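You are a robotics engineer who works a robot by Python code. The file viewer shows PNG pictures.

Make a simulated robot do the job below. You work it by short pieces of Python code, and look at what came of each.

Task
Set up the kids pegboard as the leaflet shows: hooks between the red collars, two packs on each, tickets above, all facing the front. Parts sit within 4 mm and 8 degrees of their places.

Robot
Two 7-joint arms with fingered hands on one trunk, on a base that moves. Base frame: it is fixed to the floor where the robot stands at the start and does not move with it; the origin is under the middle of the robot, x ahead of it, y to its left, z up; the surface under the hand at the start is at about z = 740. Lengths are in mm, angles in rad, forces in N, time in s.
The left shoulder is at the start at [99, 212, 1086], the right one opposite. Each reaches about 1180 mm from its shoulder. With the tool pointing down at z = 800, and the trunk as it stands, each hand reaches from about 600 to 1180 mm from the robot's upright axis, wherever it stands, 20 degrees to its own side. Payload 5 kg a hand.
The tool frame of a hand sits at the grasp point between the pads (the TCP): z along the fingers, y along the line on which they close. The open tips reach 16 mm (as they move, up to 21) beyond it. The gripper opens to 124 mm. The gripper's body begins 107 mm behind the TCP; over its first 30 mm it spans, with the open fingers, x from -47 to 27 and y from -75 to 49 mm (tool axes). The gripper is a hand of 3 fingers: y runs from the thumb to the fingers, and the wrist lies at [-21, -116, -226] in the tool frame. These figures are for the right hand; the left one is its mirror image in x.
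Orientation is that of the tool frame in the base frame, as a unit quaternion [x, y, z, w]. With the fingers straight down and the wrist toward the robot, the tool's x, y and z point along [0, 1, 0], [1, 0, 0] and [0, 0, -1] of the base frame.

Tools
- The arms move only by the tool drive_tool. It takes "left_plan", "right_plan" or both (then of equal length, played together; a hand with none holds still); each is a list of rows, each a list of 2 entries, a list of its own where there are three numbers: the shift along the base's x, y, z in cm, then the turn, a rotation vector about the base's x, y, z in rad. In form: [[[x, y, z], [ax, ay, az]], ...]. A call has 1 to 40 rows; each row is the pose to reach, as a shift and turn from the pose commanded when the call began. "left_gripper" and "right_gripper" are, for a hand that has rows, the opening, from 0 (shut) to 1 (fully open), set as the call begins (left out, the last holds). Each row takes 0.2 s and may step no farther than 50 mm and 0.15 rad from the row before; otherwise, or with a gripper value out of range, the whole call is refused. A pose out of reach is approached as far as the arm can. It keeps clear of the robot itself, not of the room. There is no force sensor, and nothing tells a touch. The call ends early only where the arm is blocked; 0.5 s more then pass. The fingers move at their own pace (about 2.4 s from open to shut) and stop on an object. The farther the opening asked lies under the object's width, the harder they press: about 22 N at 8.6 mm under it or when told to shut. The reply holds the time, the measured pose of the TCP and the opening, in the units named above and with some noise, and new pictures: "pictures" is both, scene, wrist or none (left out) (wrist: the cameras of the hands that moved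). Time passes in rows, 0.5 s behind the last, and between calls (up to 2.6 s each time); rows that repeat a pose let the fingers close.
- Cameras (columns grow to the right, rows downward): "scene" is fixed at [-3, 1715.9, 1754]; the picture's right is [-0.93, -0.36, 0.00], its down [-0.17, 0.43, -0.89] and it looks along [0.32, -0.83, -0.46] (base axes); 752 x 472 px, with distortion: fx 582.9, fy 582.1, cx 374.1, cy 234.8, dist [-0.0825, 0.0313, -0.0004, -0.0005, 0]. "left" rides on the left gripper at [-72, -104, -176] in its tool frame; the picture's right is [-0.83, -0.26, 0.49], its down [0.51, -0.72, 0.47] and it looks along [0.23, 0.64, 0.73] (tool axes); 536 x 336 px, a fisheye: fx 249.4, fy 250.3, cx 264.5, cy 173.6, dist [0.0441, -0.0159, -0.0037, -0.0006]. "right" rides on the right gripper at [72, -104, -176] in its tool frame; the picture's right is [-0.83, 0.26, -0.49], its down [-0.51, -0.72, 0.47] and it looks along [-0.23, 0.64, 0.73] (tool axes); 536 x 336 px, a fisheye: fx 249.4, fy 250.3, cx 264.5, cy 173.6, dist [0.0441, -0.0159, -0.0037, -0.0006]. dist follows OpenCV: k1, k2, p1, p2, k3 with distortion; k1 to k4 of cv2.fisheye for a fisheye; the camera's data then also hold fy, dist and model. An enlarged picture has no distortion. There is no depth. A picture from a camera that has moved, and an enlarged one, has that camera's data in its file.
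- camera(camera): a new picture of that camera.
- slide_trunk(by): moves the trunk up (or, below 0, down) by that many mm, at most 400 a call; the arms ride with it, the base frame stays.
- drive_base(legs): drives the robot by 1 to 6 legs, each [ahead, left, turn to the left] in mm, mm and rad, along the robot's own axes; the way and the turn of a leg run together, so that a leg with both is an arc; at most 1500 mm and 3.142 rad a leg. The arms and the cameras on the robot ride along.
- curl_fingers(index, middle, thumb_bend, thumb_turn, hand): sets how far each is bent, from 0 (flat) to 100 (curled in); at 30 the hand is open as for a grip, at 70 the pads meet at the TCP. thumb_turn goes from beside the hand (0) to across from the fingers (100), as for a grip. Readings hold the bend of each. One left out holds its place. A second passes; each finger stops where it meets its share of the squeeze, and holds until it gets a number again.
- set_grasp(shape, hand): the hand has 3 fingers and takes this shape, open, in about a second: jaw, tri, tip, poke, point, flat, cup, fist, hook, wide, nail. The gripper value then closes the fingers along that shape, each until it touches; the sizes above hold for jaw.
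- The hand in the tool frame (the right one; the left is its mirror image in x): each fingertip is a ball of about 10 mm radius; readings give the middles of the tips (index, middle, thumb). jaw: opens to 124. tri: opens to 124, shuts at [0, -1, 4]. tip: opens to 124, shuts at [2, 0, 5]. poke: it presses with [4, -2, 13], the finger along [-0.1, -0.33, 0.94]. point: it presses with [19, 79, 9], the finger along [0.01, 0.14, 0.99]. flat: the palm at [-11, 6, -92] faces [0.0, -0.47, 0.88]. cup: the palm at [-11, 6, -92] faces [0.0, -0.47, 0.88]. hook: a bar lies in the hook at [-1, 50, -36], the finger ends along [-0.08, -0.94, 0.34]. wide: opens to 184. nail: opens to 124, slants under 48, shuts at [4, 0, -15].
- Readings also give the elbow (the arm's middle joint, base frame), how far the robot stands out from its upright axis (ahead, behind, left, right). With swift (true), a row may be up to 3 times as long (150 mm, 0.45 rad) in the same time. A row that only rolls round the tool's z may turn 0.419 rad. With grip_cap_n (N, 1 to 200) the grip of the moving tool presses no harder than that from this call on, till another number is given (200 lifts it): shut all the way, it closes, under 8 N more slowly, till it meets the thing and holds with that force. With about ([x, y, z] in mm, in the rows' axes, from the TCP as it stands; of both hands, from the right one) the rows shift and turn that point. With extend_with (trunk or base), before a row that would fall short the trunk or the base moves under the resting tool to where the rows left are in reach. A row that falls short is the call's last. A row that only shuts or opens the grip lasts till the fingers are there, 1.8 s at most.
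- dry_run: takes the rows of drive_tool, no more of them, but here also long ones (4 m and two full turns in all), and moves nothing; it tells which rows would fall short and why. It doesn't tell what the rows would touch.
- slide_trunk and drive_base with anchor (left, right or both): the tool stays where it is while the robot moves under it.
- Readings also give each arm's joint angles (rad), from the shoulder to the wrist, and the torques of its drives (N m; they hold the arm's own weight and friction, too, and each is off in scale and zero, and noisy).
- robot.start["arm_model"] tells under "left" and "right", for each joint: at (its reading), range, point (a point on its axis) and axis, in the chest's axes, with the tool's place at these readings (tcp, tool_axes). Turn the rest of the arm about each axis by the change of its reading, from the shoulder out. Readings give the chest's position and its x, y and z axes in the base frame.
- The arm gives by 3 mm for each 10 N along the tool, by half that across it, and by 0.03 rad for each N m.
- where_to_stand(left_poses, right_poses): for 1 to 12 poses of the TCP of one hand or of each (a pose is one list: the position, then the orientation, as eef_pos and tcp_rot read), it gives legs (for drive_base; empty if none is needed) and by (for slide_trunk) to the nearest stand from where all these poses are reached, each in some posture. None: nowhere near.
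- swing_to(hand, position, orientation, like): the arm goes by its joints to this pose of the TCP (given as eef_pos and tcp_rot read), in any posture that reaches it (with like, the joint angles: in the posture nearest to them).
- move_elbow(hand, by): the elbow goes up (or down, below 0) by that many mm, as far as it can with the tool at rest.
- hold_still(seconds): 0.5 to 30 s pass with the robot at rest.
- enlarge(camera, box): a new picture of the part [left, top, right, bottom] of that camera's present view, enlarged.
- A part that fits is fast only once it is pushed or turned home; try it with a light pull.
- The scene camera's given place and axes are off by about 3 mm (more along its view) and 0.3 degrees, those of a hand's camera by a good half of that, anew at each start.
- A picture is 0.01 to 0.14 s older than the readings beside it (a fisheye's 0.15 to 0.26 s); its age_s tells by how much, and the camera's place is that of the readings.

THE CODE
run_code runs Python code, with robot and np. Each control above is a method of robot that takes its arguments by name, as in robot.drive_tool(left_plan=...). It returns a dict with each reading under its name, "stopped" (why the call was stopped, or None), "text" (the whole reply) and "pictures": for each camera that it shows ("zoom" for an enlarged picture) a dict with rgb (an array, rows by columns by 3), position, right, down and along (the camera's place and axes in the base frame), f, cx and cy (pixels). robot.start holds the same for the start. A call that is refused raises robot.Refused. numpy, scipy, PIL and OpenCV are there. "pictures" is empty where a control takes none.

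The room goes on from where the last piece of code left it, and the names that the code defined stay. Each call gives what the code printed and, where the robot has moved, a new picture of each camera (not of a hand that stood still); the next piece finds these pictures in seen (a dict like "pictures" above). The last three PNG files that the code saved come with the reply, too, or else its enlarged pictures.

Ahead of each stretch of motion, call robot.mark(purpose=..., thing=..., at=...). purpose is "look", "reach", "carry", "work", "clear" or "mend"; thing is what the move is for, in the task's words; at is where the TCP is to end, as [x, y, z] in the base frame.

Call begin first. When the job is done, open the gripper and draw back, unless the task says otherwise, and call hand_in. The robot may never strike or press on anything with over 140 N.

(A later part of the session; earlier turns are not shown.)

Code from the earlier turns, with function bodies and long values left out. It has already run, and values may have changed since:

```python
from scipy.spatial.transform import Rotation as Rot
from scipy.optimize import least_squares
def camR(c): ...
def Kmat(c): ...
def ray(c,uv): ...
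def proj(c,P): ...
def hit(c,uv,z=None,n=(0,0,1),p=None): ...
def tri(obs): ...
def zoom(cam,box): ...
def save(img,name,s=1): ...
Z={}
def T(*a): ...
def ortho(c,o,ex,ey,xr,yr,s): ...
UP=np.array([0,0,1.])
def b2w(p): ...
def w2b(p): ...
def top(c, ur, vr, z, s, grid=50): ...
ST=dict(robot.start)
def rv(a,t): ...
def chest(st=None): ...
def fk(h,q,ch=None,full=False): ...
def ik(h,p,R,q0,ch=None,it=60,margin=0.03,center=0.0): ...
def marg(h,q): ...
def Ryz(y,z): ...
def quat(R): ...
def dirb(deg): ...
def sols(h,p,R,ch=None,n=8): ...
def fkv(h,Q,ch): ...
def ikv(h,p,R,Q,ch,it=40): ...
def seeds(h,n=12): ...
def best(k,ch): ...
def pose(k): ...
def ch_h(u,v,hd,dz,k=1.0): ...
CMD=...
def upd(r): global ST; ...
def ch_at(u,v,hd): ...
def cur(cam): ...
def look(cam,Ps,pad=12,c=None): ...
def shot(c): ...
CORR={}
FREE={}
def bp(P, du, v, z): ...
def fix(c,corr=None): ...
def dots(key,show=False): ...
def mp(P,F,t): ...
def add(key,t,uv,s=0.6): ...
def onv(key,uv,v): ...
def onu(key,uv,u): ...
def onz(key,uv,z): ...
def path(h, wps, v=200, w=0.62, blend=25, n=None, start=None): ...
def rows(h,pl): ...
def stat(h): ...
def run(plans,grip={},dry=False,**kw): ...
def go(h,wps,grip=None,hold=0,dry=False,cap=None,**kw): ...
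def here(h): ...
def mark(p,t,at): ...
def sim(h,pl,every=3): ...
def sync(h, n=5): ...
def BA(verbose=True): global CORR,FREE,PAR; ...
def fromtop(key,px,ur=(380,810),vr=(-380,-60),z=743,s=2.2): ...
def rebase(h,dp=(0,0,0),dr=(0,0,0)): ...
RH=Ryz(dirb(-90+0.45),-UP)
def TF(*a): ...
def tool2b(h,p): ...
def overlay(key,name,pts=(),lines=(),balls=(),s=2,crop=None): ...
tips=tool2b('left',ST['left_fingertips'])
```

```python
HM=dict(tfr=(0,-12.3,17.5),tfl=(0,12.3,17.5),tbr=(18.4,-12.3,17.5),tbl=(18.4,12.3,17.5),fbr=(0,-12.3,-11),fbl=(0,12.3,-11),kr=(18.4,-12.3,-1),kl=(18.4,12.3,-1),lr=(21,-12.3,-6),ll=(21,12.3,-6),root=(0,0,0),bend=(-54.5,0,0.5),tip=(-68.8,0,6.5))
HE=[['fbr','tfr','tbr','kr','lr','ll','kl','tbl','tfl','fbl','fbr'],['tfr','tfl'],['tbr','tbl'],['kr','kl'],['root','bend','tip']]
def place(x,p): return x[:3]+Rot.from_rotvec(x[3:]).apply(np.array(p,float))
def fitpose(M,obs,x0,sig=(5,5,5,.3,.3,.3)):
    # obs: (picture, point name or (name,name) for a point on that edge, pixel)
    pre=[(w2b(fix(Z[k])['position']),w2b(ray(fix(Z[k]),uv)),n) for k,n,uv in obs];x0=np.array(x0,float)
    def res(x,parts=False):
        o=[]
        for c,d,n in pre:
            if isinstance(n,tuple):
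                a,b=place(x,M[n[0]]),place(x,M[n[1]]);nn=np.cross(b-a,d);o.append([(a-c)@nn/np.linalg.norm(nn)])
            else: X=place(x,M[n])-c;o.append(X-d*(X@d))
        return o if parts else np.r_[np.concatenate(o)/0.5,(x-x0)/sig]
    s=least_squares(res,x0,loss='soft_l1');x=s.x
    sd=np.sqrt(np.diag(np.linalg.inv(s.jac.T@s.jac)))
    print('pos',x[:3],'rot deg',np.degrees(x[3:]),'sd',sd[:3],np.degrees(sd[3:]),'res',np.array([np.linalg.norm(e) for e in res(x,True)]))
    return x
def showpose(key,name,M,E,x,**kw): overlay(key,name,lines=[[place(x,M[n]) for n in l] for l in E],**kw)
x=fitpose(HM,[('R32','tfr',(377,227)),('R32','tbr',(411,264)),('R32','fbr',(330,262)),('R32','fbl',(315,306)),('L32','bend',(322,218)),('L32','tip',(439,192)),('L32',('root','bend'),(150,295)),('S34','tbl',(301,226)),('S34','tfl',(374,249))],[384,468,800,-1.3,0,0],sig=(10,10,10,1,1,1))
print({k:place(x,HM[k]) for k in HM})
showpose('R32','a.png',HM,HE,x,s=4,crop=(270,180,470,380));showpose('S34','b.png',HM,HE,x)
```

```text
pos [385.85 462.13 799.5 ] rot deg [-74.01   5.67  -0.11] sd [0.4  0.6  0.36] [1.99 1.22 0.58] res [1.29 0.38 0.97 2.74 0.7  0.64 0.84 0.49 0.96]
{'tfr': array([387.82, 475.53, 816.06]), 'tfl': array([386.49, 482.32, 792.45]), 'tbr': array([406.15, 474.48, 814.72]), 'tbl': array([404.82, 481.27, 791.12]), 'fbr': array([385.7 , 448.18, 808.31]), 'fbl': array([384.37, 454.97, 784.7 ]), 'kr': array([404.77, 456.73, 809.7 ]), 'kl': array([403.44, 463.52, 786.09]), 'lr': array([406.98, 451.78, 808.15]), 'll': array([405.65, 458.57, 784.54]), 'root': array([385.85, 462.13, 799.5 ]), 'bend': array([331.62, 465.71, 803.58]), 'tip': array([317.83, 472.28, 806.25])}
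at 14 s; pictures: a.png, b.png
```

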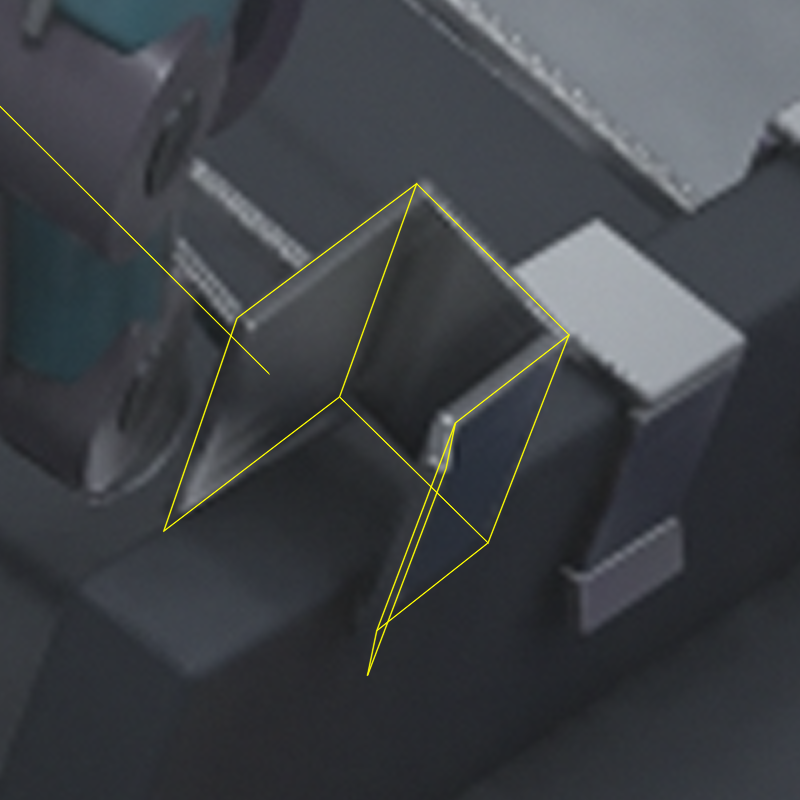

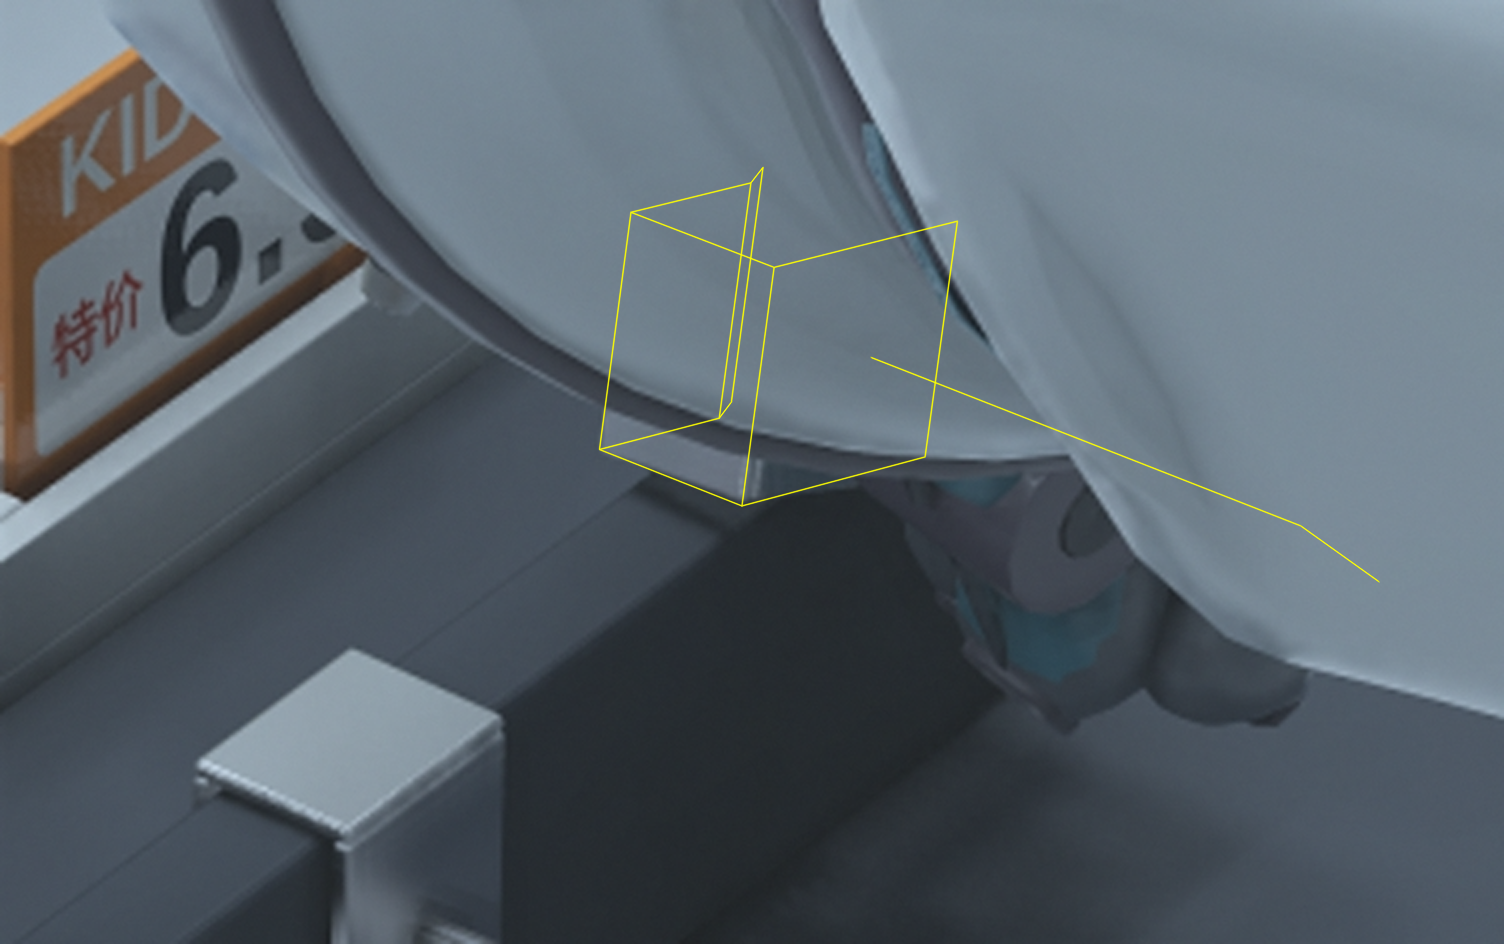

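```python
mark('mend','hook',[352,467,768])
r=go('left',[([352,465,786],None),([352,465,778],None),([352,467,768],None)],v=16,blend=2)
print(ST['left_fingertips'],ST['left_bend'])
Z['L35']=look('left',[[380,460,775],[305,460,780],[350,490,790],[350,440,790]],4)
Z['R35']=look('right',[[410,460,770],[380,460,770],[380,490,800],[410,490,800]],3)
```

```text
left t 16.2 cmd [352. 467. 768.] err [ 1.57 -0.1   0.1 ] rot [ 1.98  0.29 -0.37] open 0.0 q [ 0.93  1.18 -0.96  1.9   1.74 -1.04 -1.24] elb [  -5.  785. 1113.]
[[-11.8, -2.6, 2.5], [15.8, 3.9, 3.5], [2.4, -3.5, -0.1]] [71.0, 71.0, 71.0, 100.0]
at 16 s; pictures: scene, left, 119_zoom.png, 121_zoom.png
```

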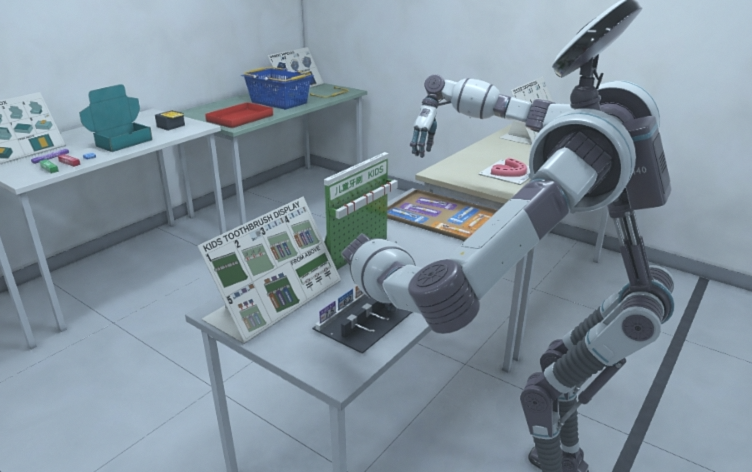

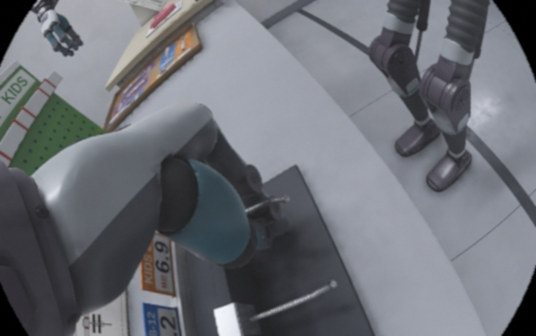

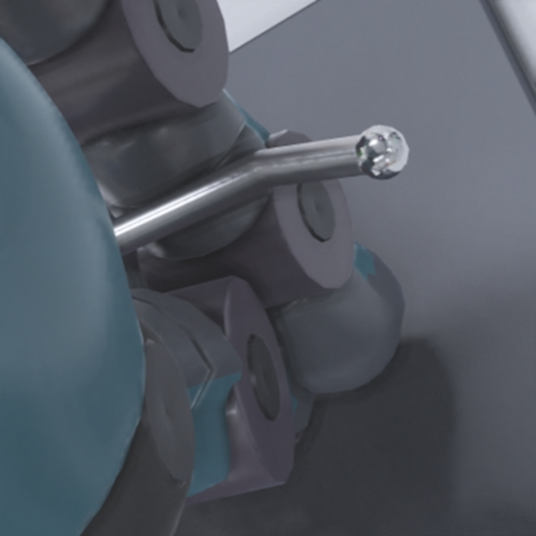

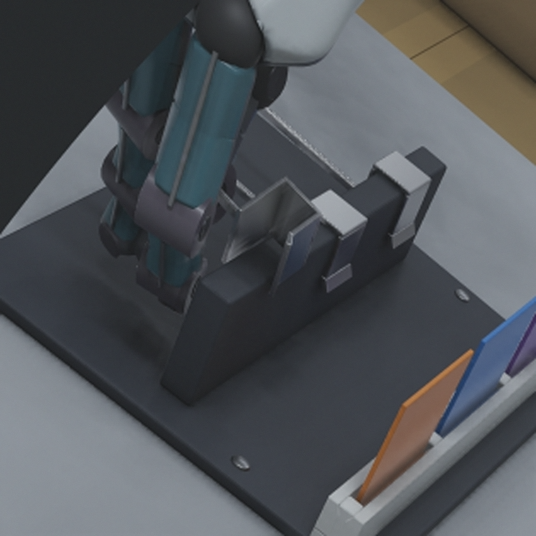

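```python
Z['S35']=look('scene',[[405,470,792],[380,470,780],[380,490,815]],4)
save(Z['R35']['rgb'][150:330,190:370],'a.png',5)
save(Z['S35']['rgb'],'b.png',1.5)
```

```text
at 16 s; pictures: a.png, b.png
```

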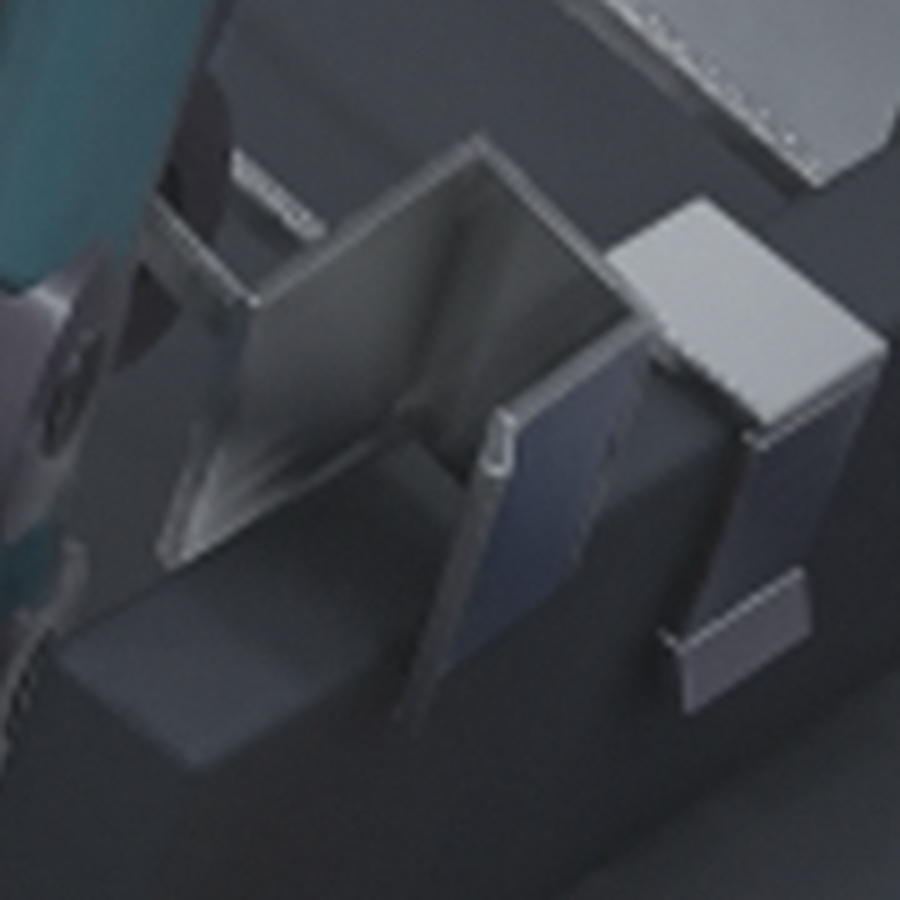

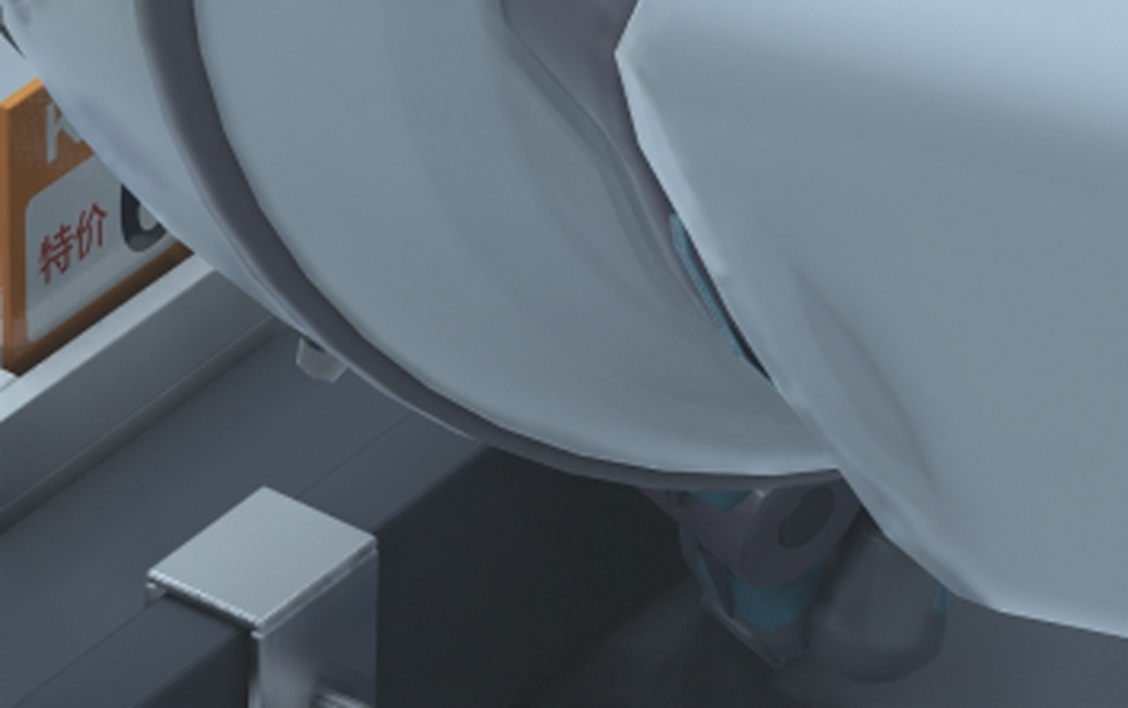

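```python
cr=lambda x,y:((x+.5)/5-.5+190,(y+.5)/5-.5+150)
xh=fitpose(HM,[('R35','tfr',cr(480,137)),('R35','tbr',cr(657,322)),('R35','fbr',cr(243,297)),('R35','fbl',cr(160,555)),('R35','kr',cr(515,428)),('L35','bend',(262,172)),('L35','tip',(382,152)),('L35',('root','bend'),(118,236))],[385,464,802,-1.57,0,0],sig=(3,3,1.5,.1,.1,.1))
print({k:place(xh,HM[k]) for k in HM})
showpose('R35','a.png',HM,HE,xh,s=5,crop=(190,150,370,330))
print('bar top',[onz('R35',cr(*p),789.6) for p in [(58,655),(200,770),(400,430),(720,425)]])
print('hook B',[onz('R35',cr(*p),791.6) for p in [(888,345),(765,425),(605,255),(703,195)]],[FREE['hB%d'%i] for i in range(4)])
```

```text
pos [384.52 463.47 800.02] rot deg [-74.62   6.02  -1.75] sd [0.43 1.03 0.42] [1.59 0.9  1.03] res [0.59 0.33 0.32 0.77 0.22 0.21 0.46 0.91]
{'tfr': array([386.63, 477.01, 816.44]), 'tfl': array([385.72, 483.54, 792.74]), 'tbr': array([404.93, 475.51, 815.33]), 'tbl': array([404.03, 482.04, 791.63]), 'fbr': array([383.92, 449.63, 808.99]), 'fbl': array([383.02, 456.17, 785.29]), 'kr': array([403.18, 457.74, 810.49]), 'kl': array([402.27, 464.27, 786.8 ]), 'lr': array([405.29, 452.72, 809.03]), 'll': array([404.39, 459.26, 785.33]), 'root': array([384.52, 463.47, 800.02]), 'bend': array([330.34, 468.4 , 803.44]), 'tip': array([316.69, 475.33, 805.87])}
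bar top [array([387.97, 427.63, 789.6 ]), array([400.42, 427.65, 789.6 ]), array([386.14, 489.29, 789.6 ]), array([398.42, 524.88, 789.6 ])]
hook B [array([401.07, 550.94, 791.6 ]), array([401.44, 525.56, 791.6 ]), array([383.44, 530.69, 791.6 ]), array([383.11, 550.39, 791.6 ])] [array([401.87, 548.37, 791.87]), array([402.03, 524.14, 791.72]), array([383.63, 524.28, 791.02]), array([383.39, 548.93, 791.47])]
at 16 s; pictures: a.png
```

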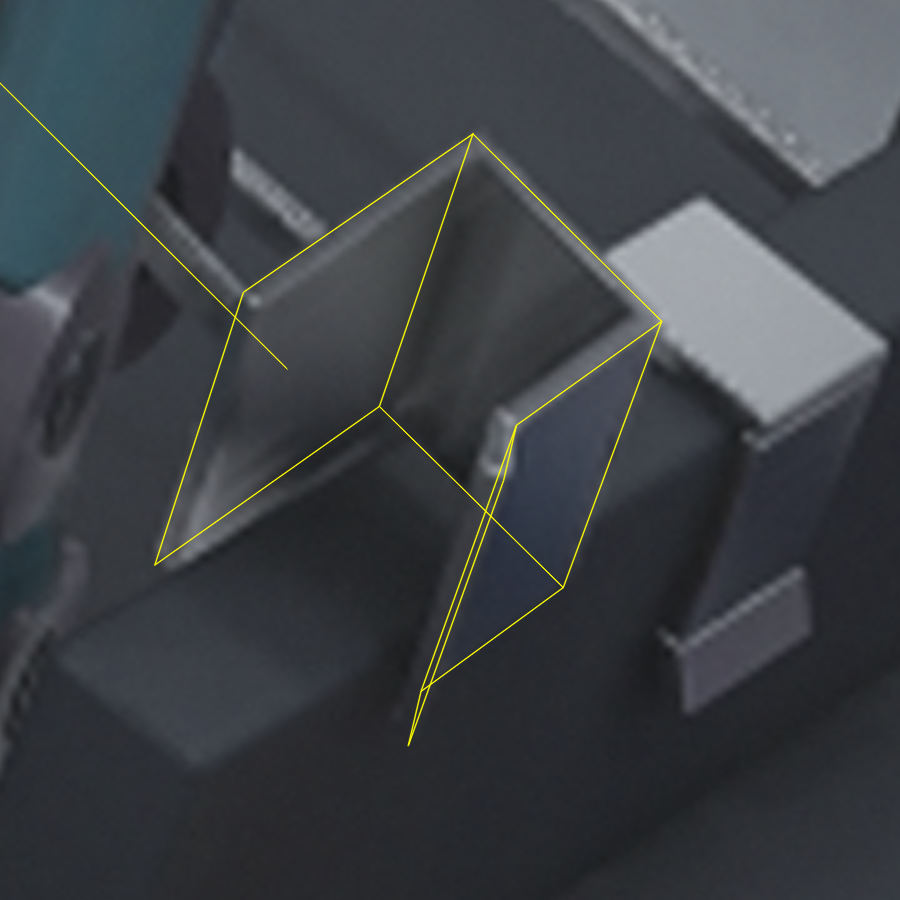

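```python
def ru(deg,R): return Rot.from_rotvec(dirb(0.45)*np.radians(deg)).as_matrix()@R
RT=ru(-30,RH)
rodp=np.array([353,467,802.]);tc=rodp-w2b(RT[:,2])*5.0;print(tc)
mark('mend','hook',tc)
pl=[CMD['left']]*3+path('left',[([353,467.5,790],ru(-12,RH)),(tc,RT)],v=60,w=0.45,blend=5)
r=run({'left':pl},{'left':0.22})
print(ST['left_fingertips'],ST['left_bend'])
Z['L36']=look('left',[[380,460,800],[305,460,805],[350,490,810],[350,440,810]],4)
Z['R36']=look('right',[[410,460,770],[340,460,790],[380,490,815],[410,490,800]],3)
Z['S36']=look('scene',[[405,470,792],[310,470,790],[380,490,815]],4)
```

```text
[352.98 469.5  806.33]
left t 19.9 cmd [352.98 469.5  806.33] err [0.72 0.15 1.67] rot [0.64 1.33 2.15] open 27.3 q [ 0.76  1.17 -0.79  1.68  2.4  -1.15 -1.76] elb [ -35.  784. 1098.]
[[-9.2, 23.1, 4.8], [15.2, 22.9, 4.4], [0.4, -24.8, 4.5]] [62.0, 62.0, 61.0, 100.0]
at 20 s; pictures: scene, left, 127_zoom.png, 129_zoom.png, 131_zoom.png
```

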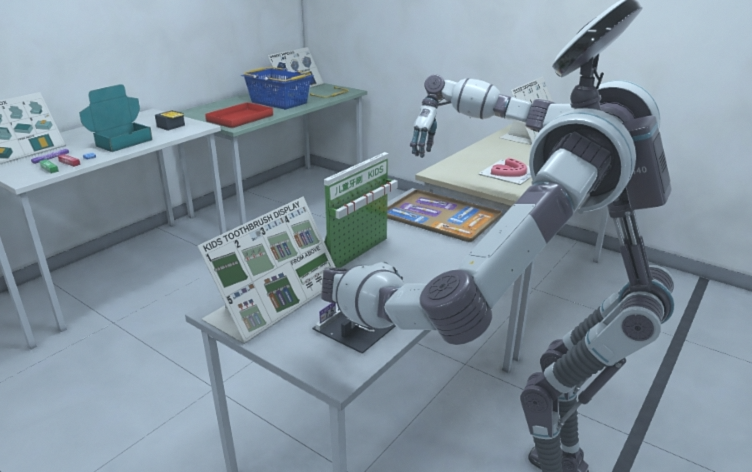

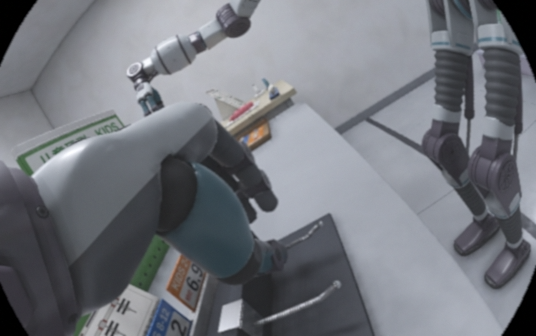

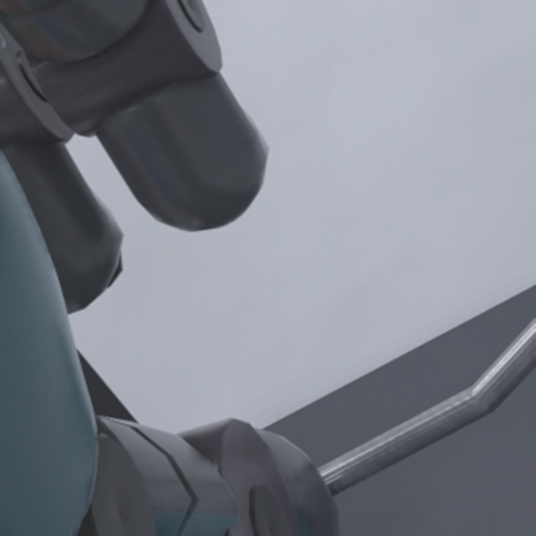

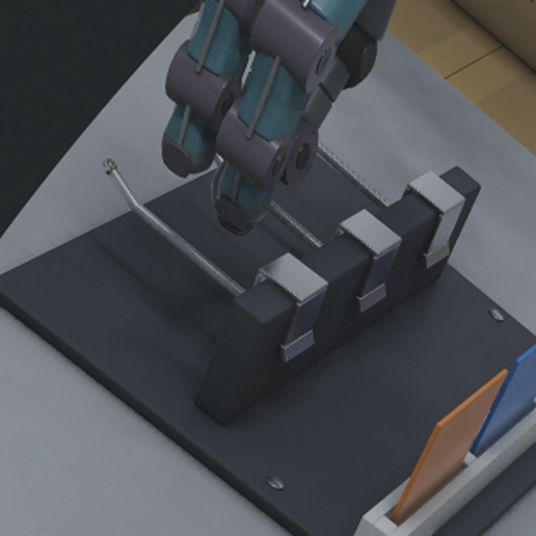

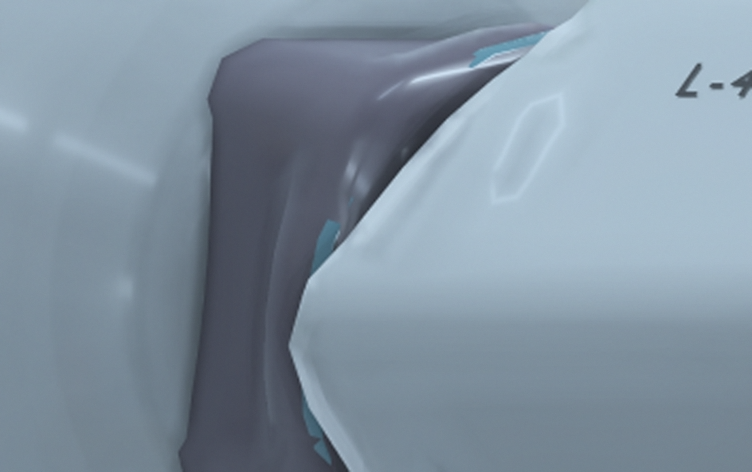

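```python
Z['L37']=look('left',[[385,460,775],[305,455,780],[305,540,780],[400,550,792]],6)
save(Z['L37']['rgb'],'a.png',2)
save(Z['R36']['rgb'][130:400,80:350],'b.png',4)
```

```text
at 20 s; pictures: a.png, b.png
```

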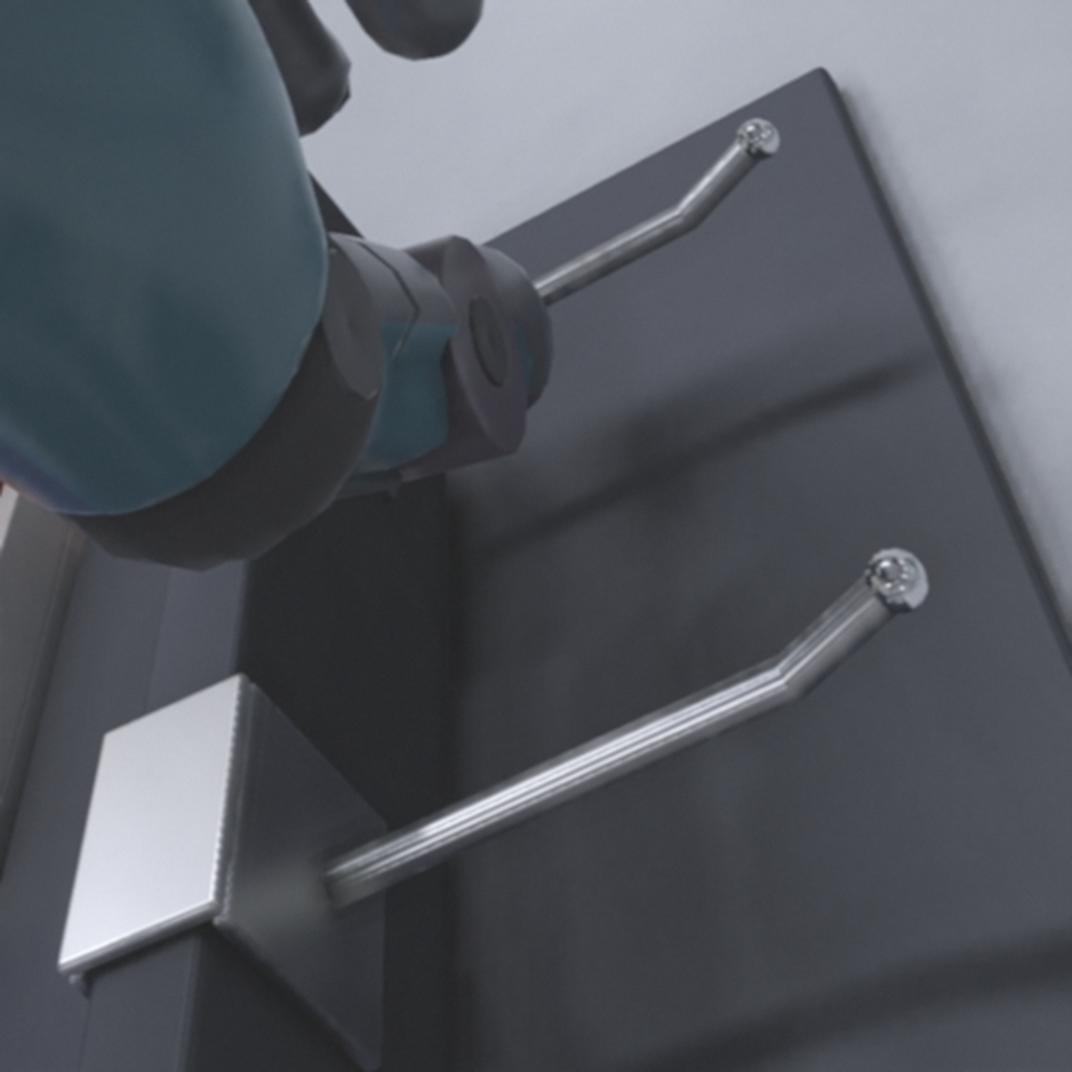

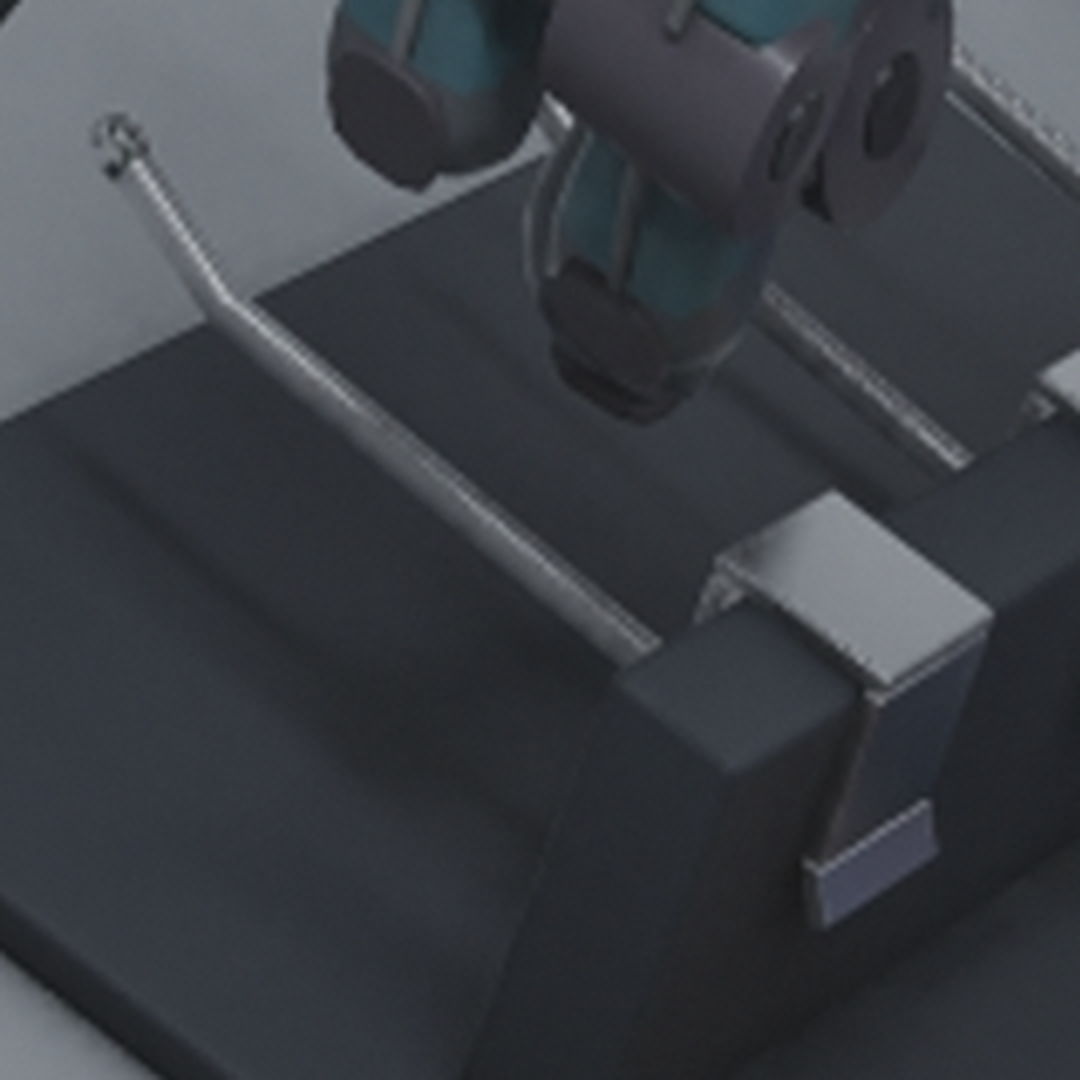

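```python
h2=lambda x,y:((x+.5)/2-.5,(y+.5)/2-.5)
add('L37',('f','tipB'),h2(897,581),0.3)
for i,uv in enumerate([(60,966),(104,736),(243,675),(215,908)]): add('L37',('f','hB%d'%i),h2(*uv),0.5)
add('L37',('f','bendB'),h2(786,680),0.5);add('L20',('f','bendB'),(360,347),0.8);add('S20',('f','bendB'),(333,289),0.5)
add('L37',('f','rootB'),h2(331,891),0.6);add('L20',('f','rootB'),(187,418),0.8);add('S20',('f','rootB'),(238,251),0.8)
BA(False)
for k in ['hB0','hB1','hB2','hB3','rootB','bendB','tipB']: print(k,FREE[k])
print({k:v for k,v in CORR.items() if k in('left','right','scene',shot(Z['L37']))})
cr=lambda x,y:((x+.5)/4-.5+80,(y+.5)/4-.5+130)
xh=fitpose(HM,[('R36','tfr',cr(718,560)),('R36','tbr',cr(890,685)),('R36','tbl',cr(992,615)),('R36','tfl',cr(832,490)),('R36','tip',cr(120,145)),('R36','bend',cr(220,305)),('L37','bend',h2(683,217)),('L37','tip',h2(758,138)),('L37',('root','bend'),h2(543,293))],[384,460,774,0,0,0],sig=(3,10,1.5,.05,.05,.05))
print({k:place(xh,HM[k]) for k in ['root','bend','tip','tfr','tbr']})
```

```text
hB0 [401.31 548.45 792.46]
hB1 [401.55 524.26 792.41]
hB2 [383.1  524.31 791.77]
hB3 [382.82 548.99 792.1 ]
rootB [382.91 536.44 773.08]
bendB [328.49 537.06 776.18]
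tipB [314.1  535.89 780.87]
{'scene': array([ 0.  ,  0.  ,  0.  ,  0.85, -2.36,  0.85]), 'left': array([-0.  ,  0.  , -0.  , -0.98,  0.07,  2.26]), 'right': array([ 0.  , -0.  ,  0.  ,  1.15, -1.73,  2.47]), 'left449.3_542.0_908.1': array([ 0.  ,  0.  , -0.  , -0.47,  0.5 , -0.07])}
pos [383.09 466.24 774.78] rot deg [-0.06 -0.45  1.11] sd [0.29 0.65 0.35] [1.26 0.4  0.64] res [0.4  0.37 0.24 0.12 0.56 0.44 0.3  0.24 0.1 ]
{'root': array([383.09, 466.24, 774.78]), 'bend': array([328.6 , 465.18, 774.85]), 'tip': array([314.25, 464.91, 780.74]), 'tfr': array([383.19, 453.96, 792.3 ]), 'tbr': array([401.59, 454.32, 792.44])}
at 20 s; pictures: none, as the robot has not moved
```

```python
RH=Ryz(dirb(-90+0.8),-UP)
mark('reach','hook',[352,465.6,779.5])
r=go('left',[([352,465.8,794],ru(-8,RH)),([352,465.6,779.5],RH)],v=70,w=0.5,blend=4,grip=0.14,cap=5)
print(ST['left_fingertips'],ST['left_bend'])
Z['L38']=look('left',[[380,460,775],[305,460,780],[350,490,790],[350,440,790]],4)
tips=tool2b('left',ST['left_fingertips']);print(tips)
overlay('L38','a.png',lines=[[place(xh,HM[n]) for n in HE[-1]]],balls=[(t,10) for t in tips])
```

```text
left t 21.8 cmd [352.  465.6 779.5] err [-0.03  0.    0.6 ] rot [-5.93 -0.89  1.72] open 16.9 q [ 0.95  1.19 -0.97  1.92  1.75 -1.03 -1.22] elb [  -7.  789. 1125.]
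[[-7.9, 18.3, 5.0], [15.2, 18.6, 4.9], [-0.8, -18.6, 3.9]] [65.0, 64.0, 65.0, 100.0]
[[344.36 447.19 774.5 ]
 [367.46 447.21 774.6 ]
 [350.94 484.19 775.6 ]]
at 22 s; pictures: scene, left, a.png
```

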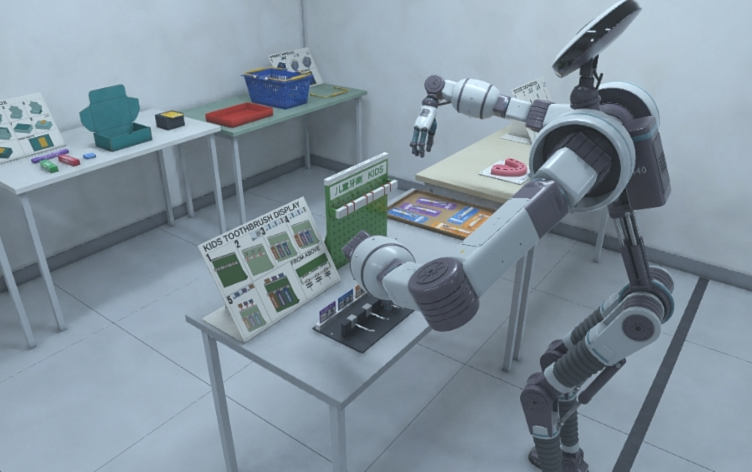

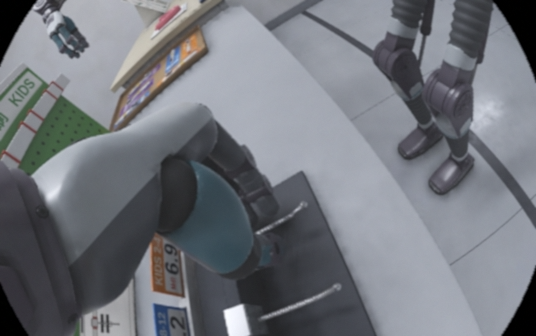

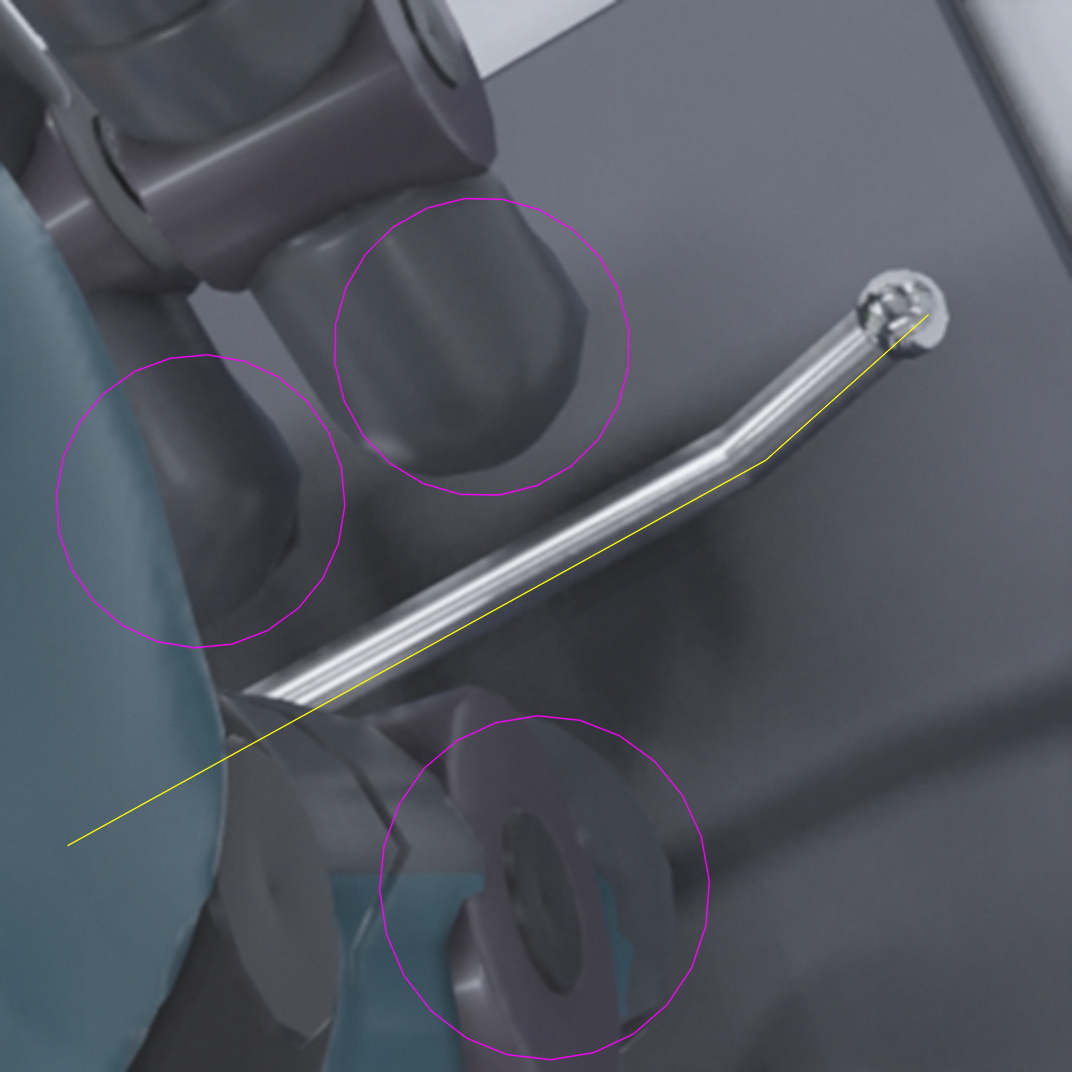

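```python
r=go('left',[(here('left'),None)],grip=0,cap=5)
print(ST['left_fingertips'],ST['left_bend'])
Z['L39']=look('left',[[380,460,775],[305,460,780],[350,490,790],[350,440,790]],4)
Z['R39']=look('right',[[410,460,770],[340,460,790],[380,490,815],[410,490,800]],3)
tips=tool2b('left',ST['left_fingertips']);print(tips)
overlay('L39','a.png',lines=[[place(xh,HM[n]) for n in HE[-1]]],balls=[(t,10) for t in tips])
showpose('R39','b.png',HM,HE,xh)
```

```text
left t 23.0 cmd [352.  465.6 779.5] err [-0.03  0.    0.5 ] rot [-7.91 -1.19  3.7 ] open 1.1 q [ 0.95  1.19 -0.97  1.92  1.75 -1.03 -1.22] elb [  -7.  789. 1125.]
[[-9.4, 8.1, 4.9], [15.9, 9.6, 5.4], [-0.6, -12.0, 3.4]] [70.0, 70.0, 69.0, 100.0]
[[342.71 457.37 774.6 ]
 [368.03 456.22 774.1 ]
 [351.23 477.59 776.1 ]]
at 23 s; pictures: scene, left, a.png, b.png
```

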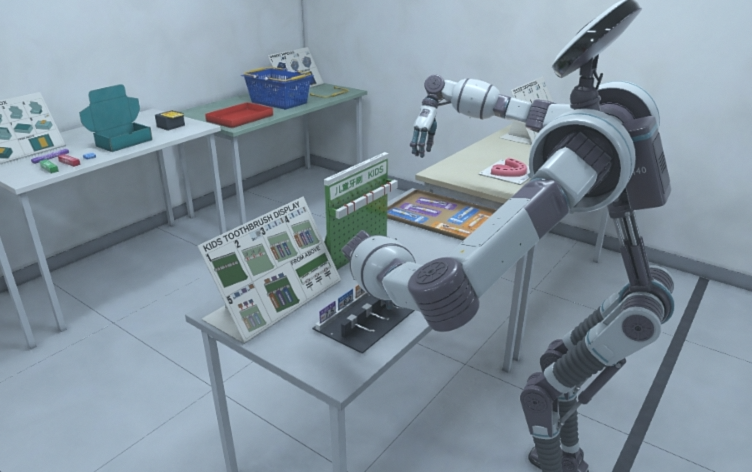

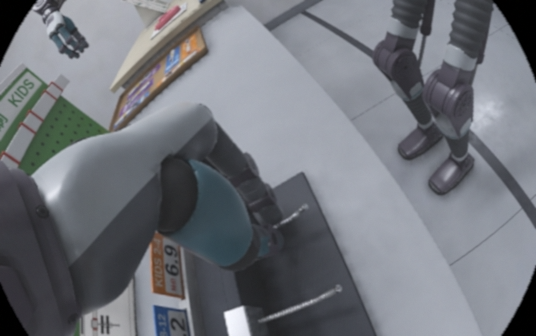

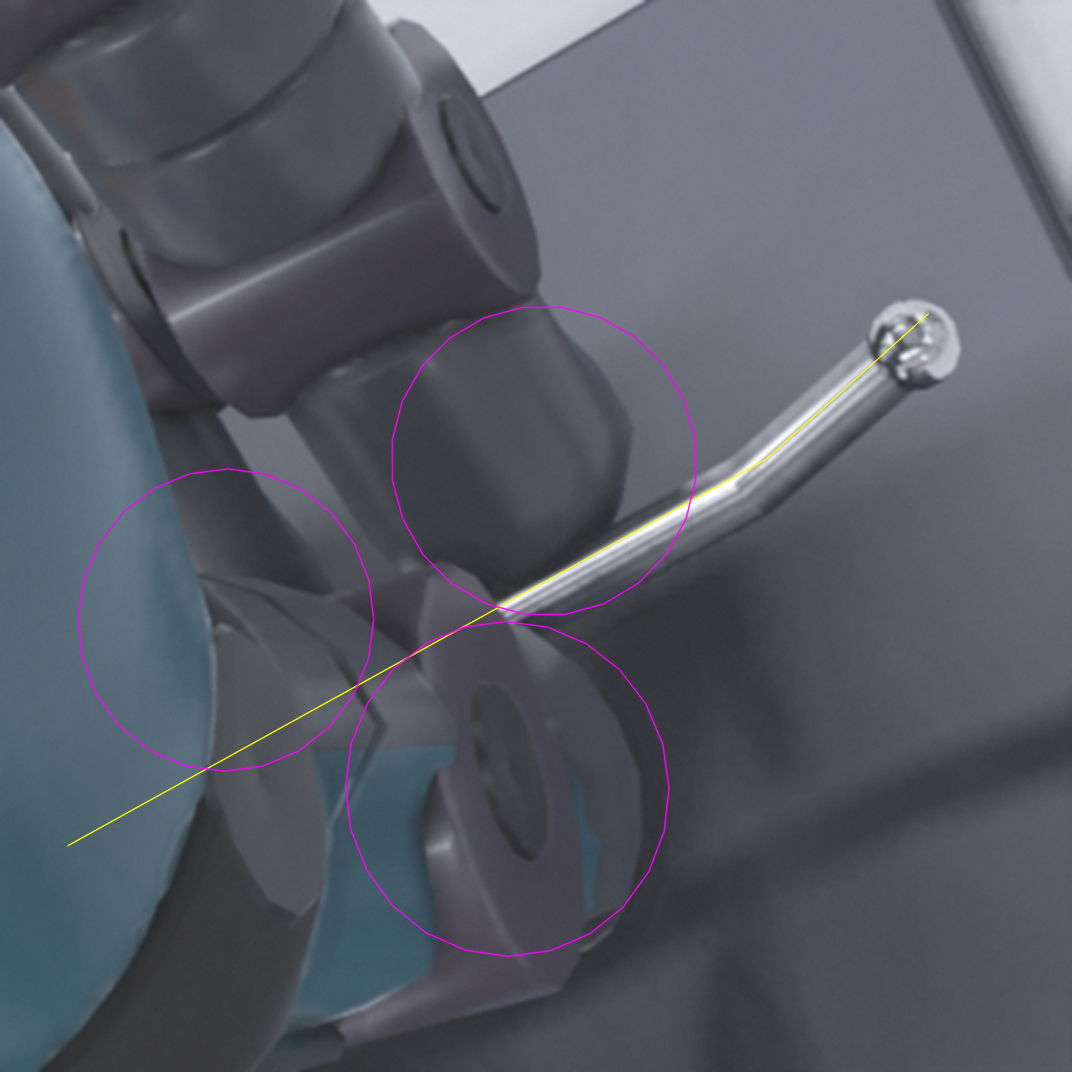

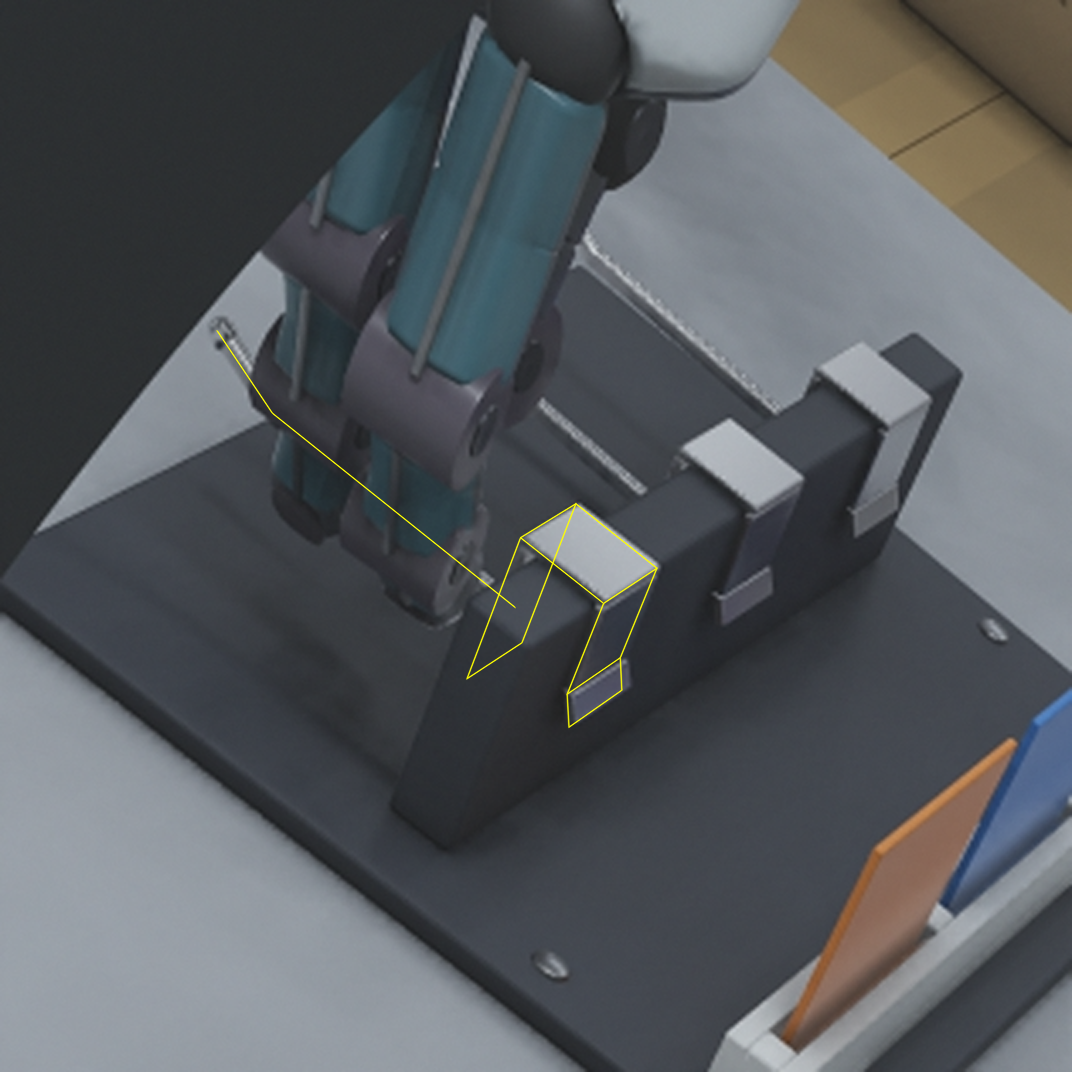

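```python
mark('carry','hook',[580,338,975])
r=go('left',[(here('left')+[0,0,12],None)],v=30)
print(ST['left_fingertips'],ST['left_bend'])
Z['L40']=look('left',[[380,460,787],[305,460,792],[350,490,802],[350,440,802]],4)
Z['R40']=look('right',[[410,460,770],[340,460,790],[380,490,815],[410,490,800]],3)
tips=tool2b('left',ST['left_fingertips']);print(tips)
x2=xh+[0,1,12,0,0,0]
overlay('L40','a.png',lines=[[place(x2,HM[n]) for n in HE[-1]]],balls=[(t,10) for t in tips])
showpose('R40','b.png',HM,HE,x2)
```

```text
left t 23.8 cmd [352.  465.6 791.5] err [-0.65 -0.39 -0.5 ] rot [-7.91 -1.19  3.7 ] open 1.1 q [ 0.96  1.2  -0.96  1.93  1.76 -1.04 -1.21] elb [  -2.  791. 1125.]
[[-9.1, 7.5, 4.6], [14.0, 5.5, 3.9], [-2.3, -9.0, 2.5]] [71.0, 71.0, 69.0, 100.0]
[[343.01 457.97 786.9 ]
 [366.08 460.3  787.6 ]
 [349.57 474.57 789.  ]]
at 24 s; pictures: scene, left, a.png, b.png
```

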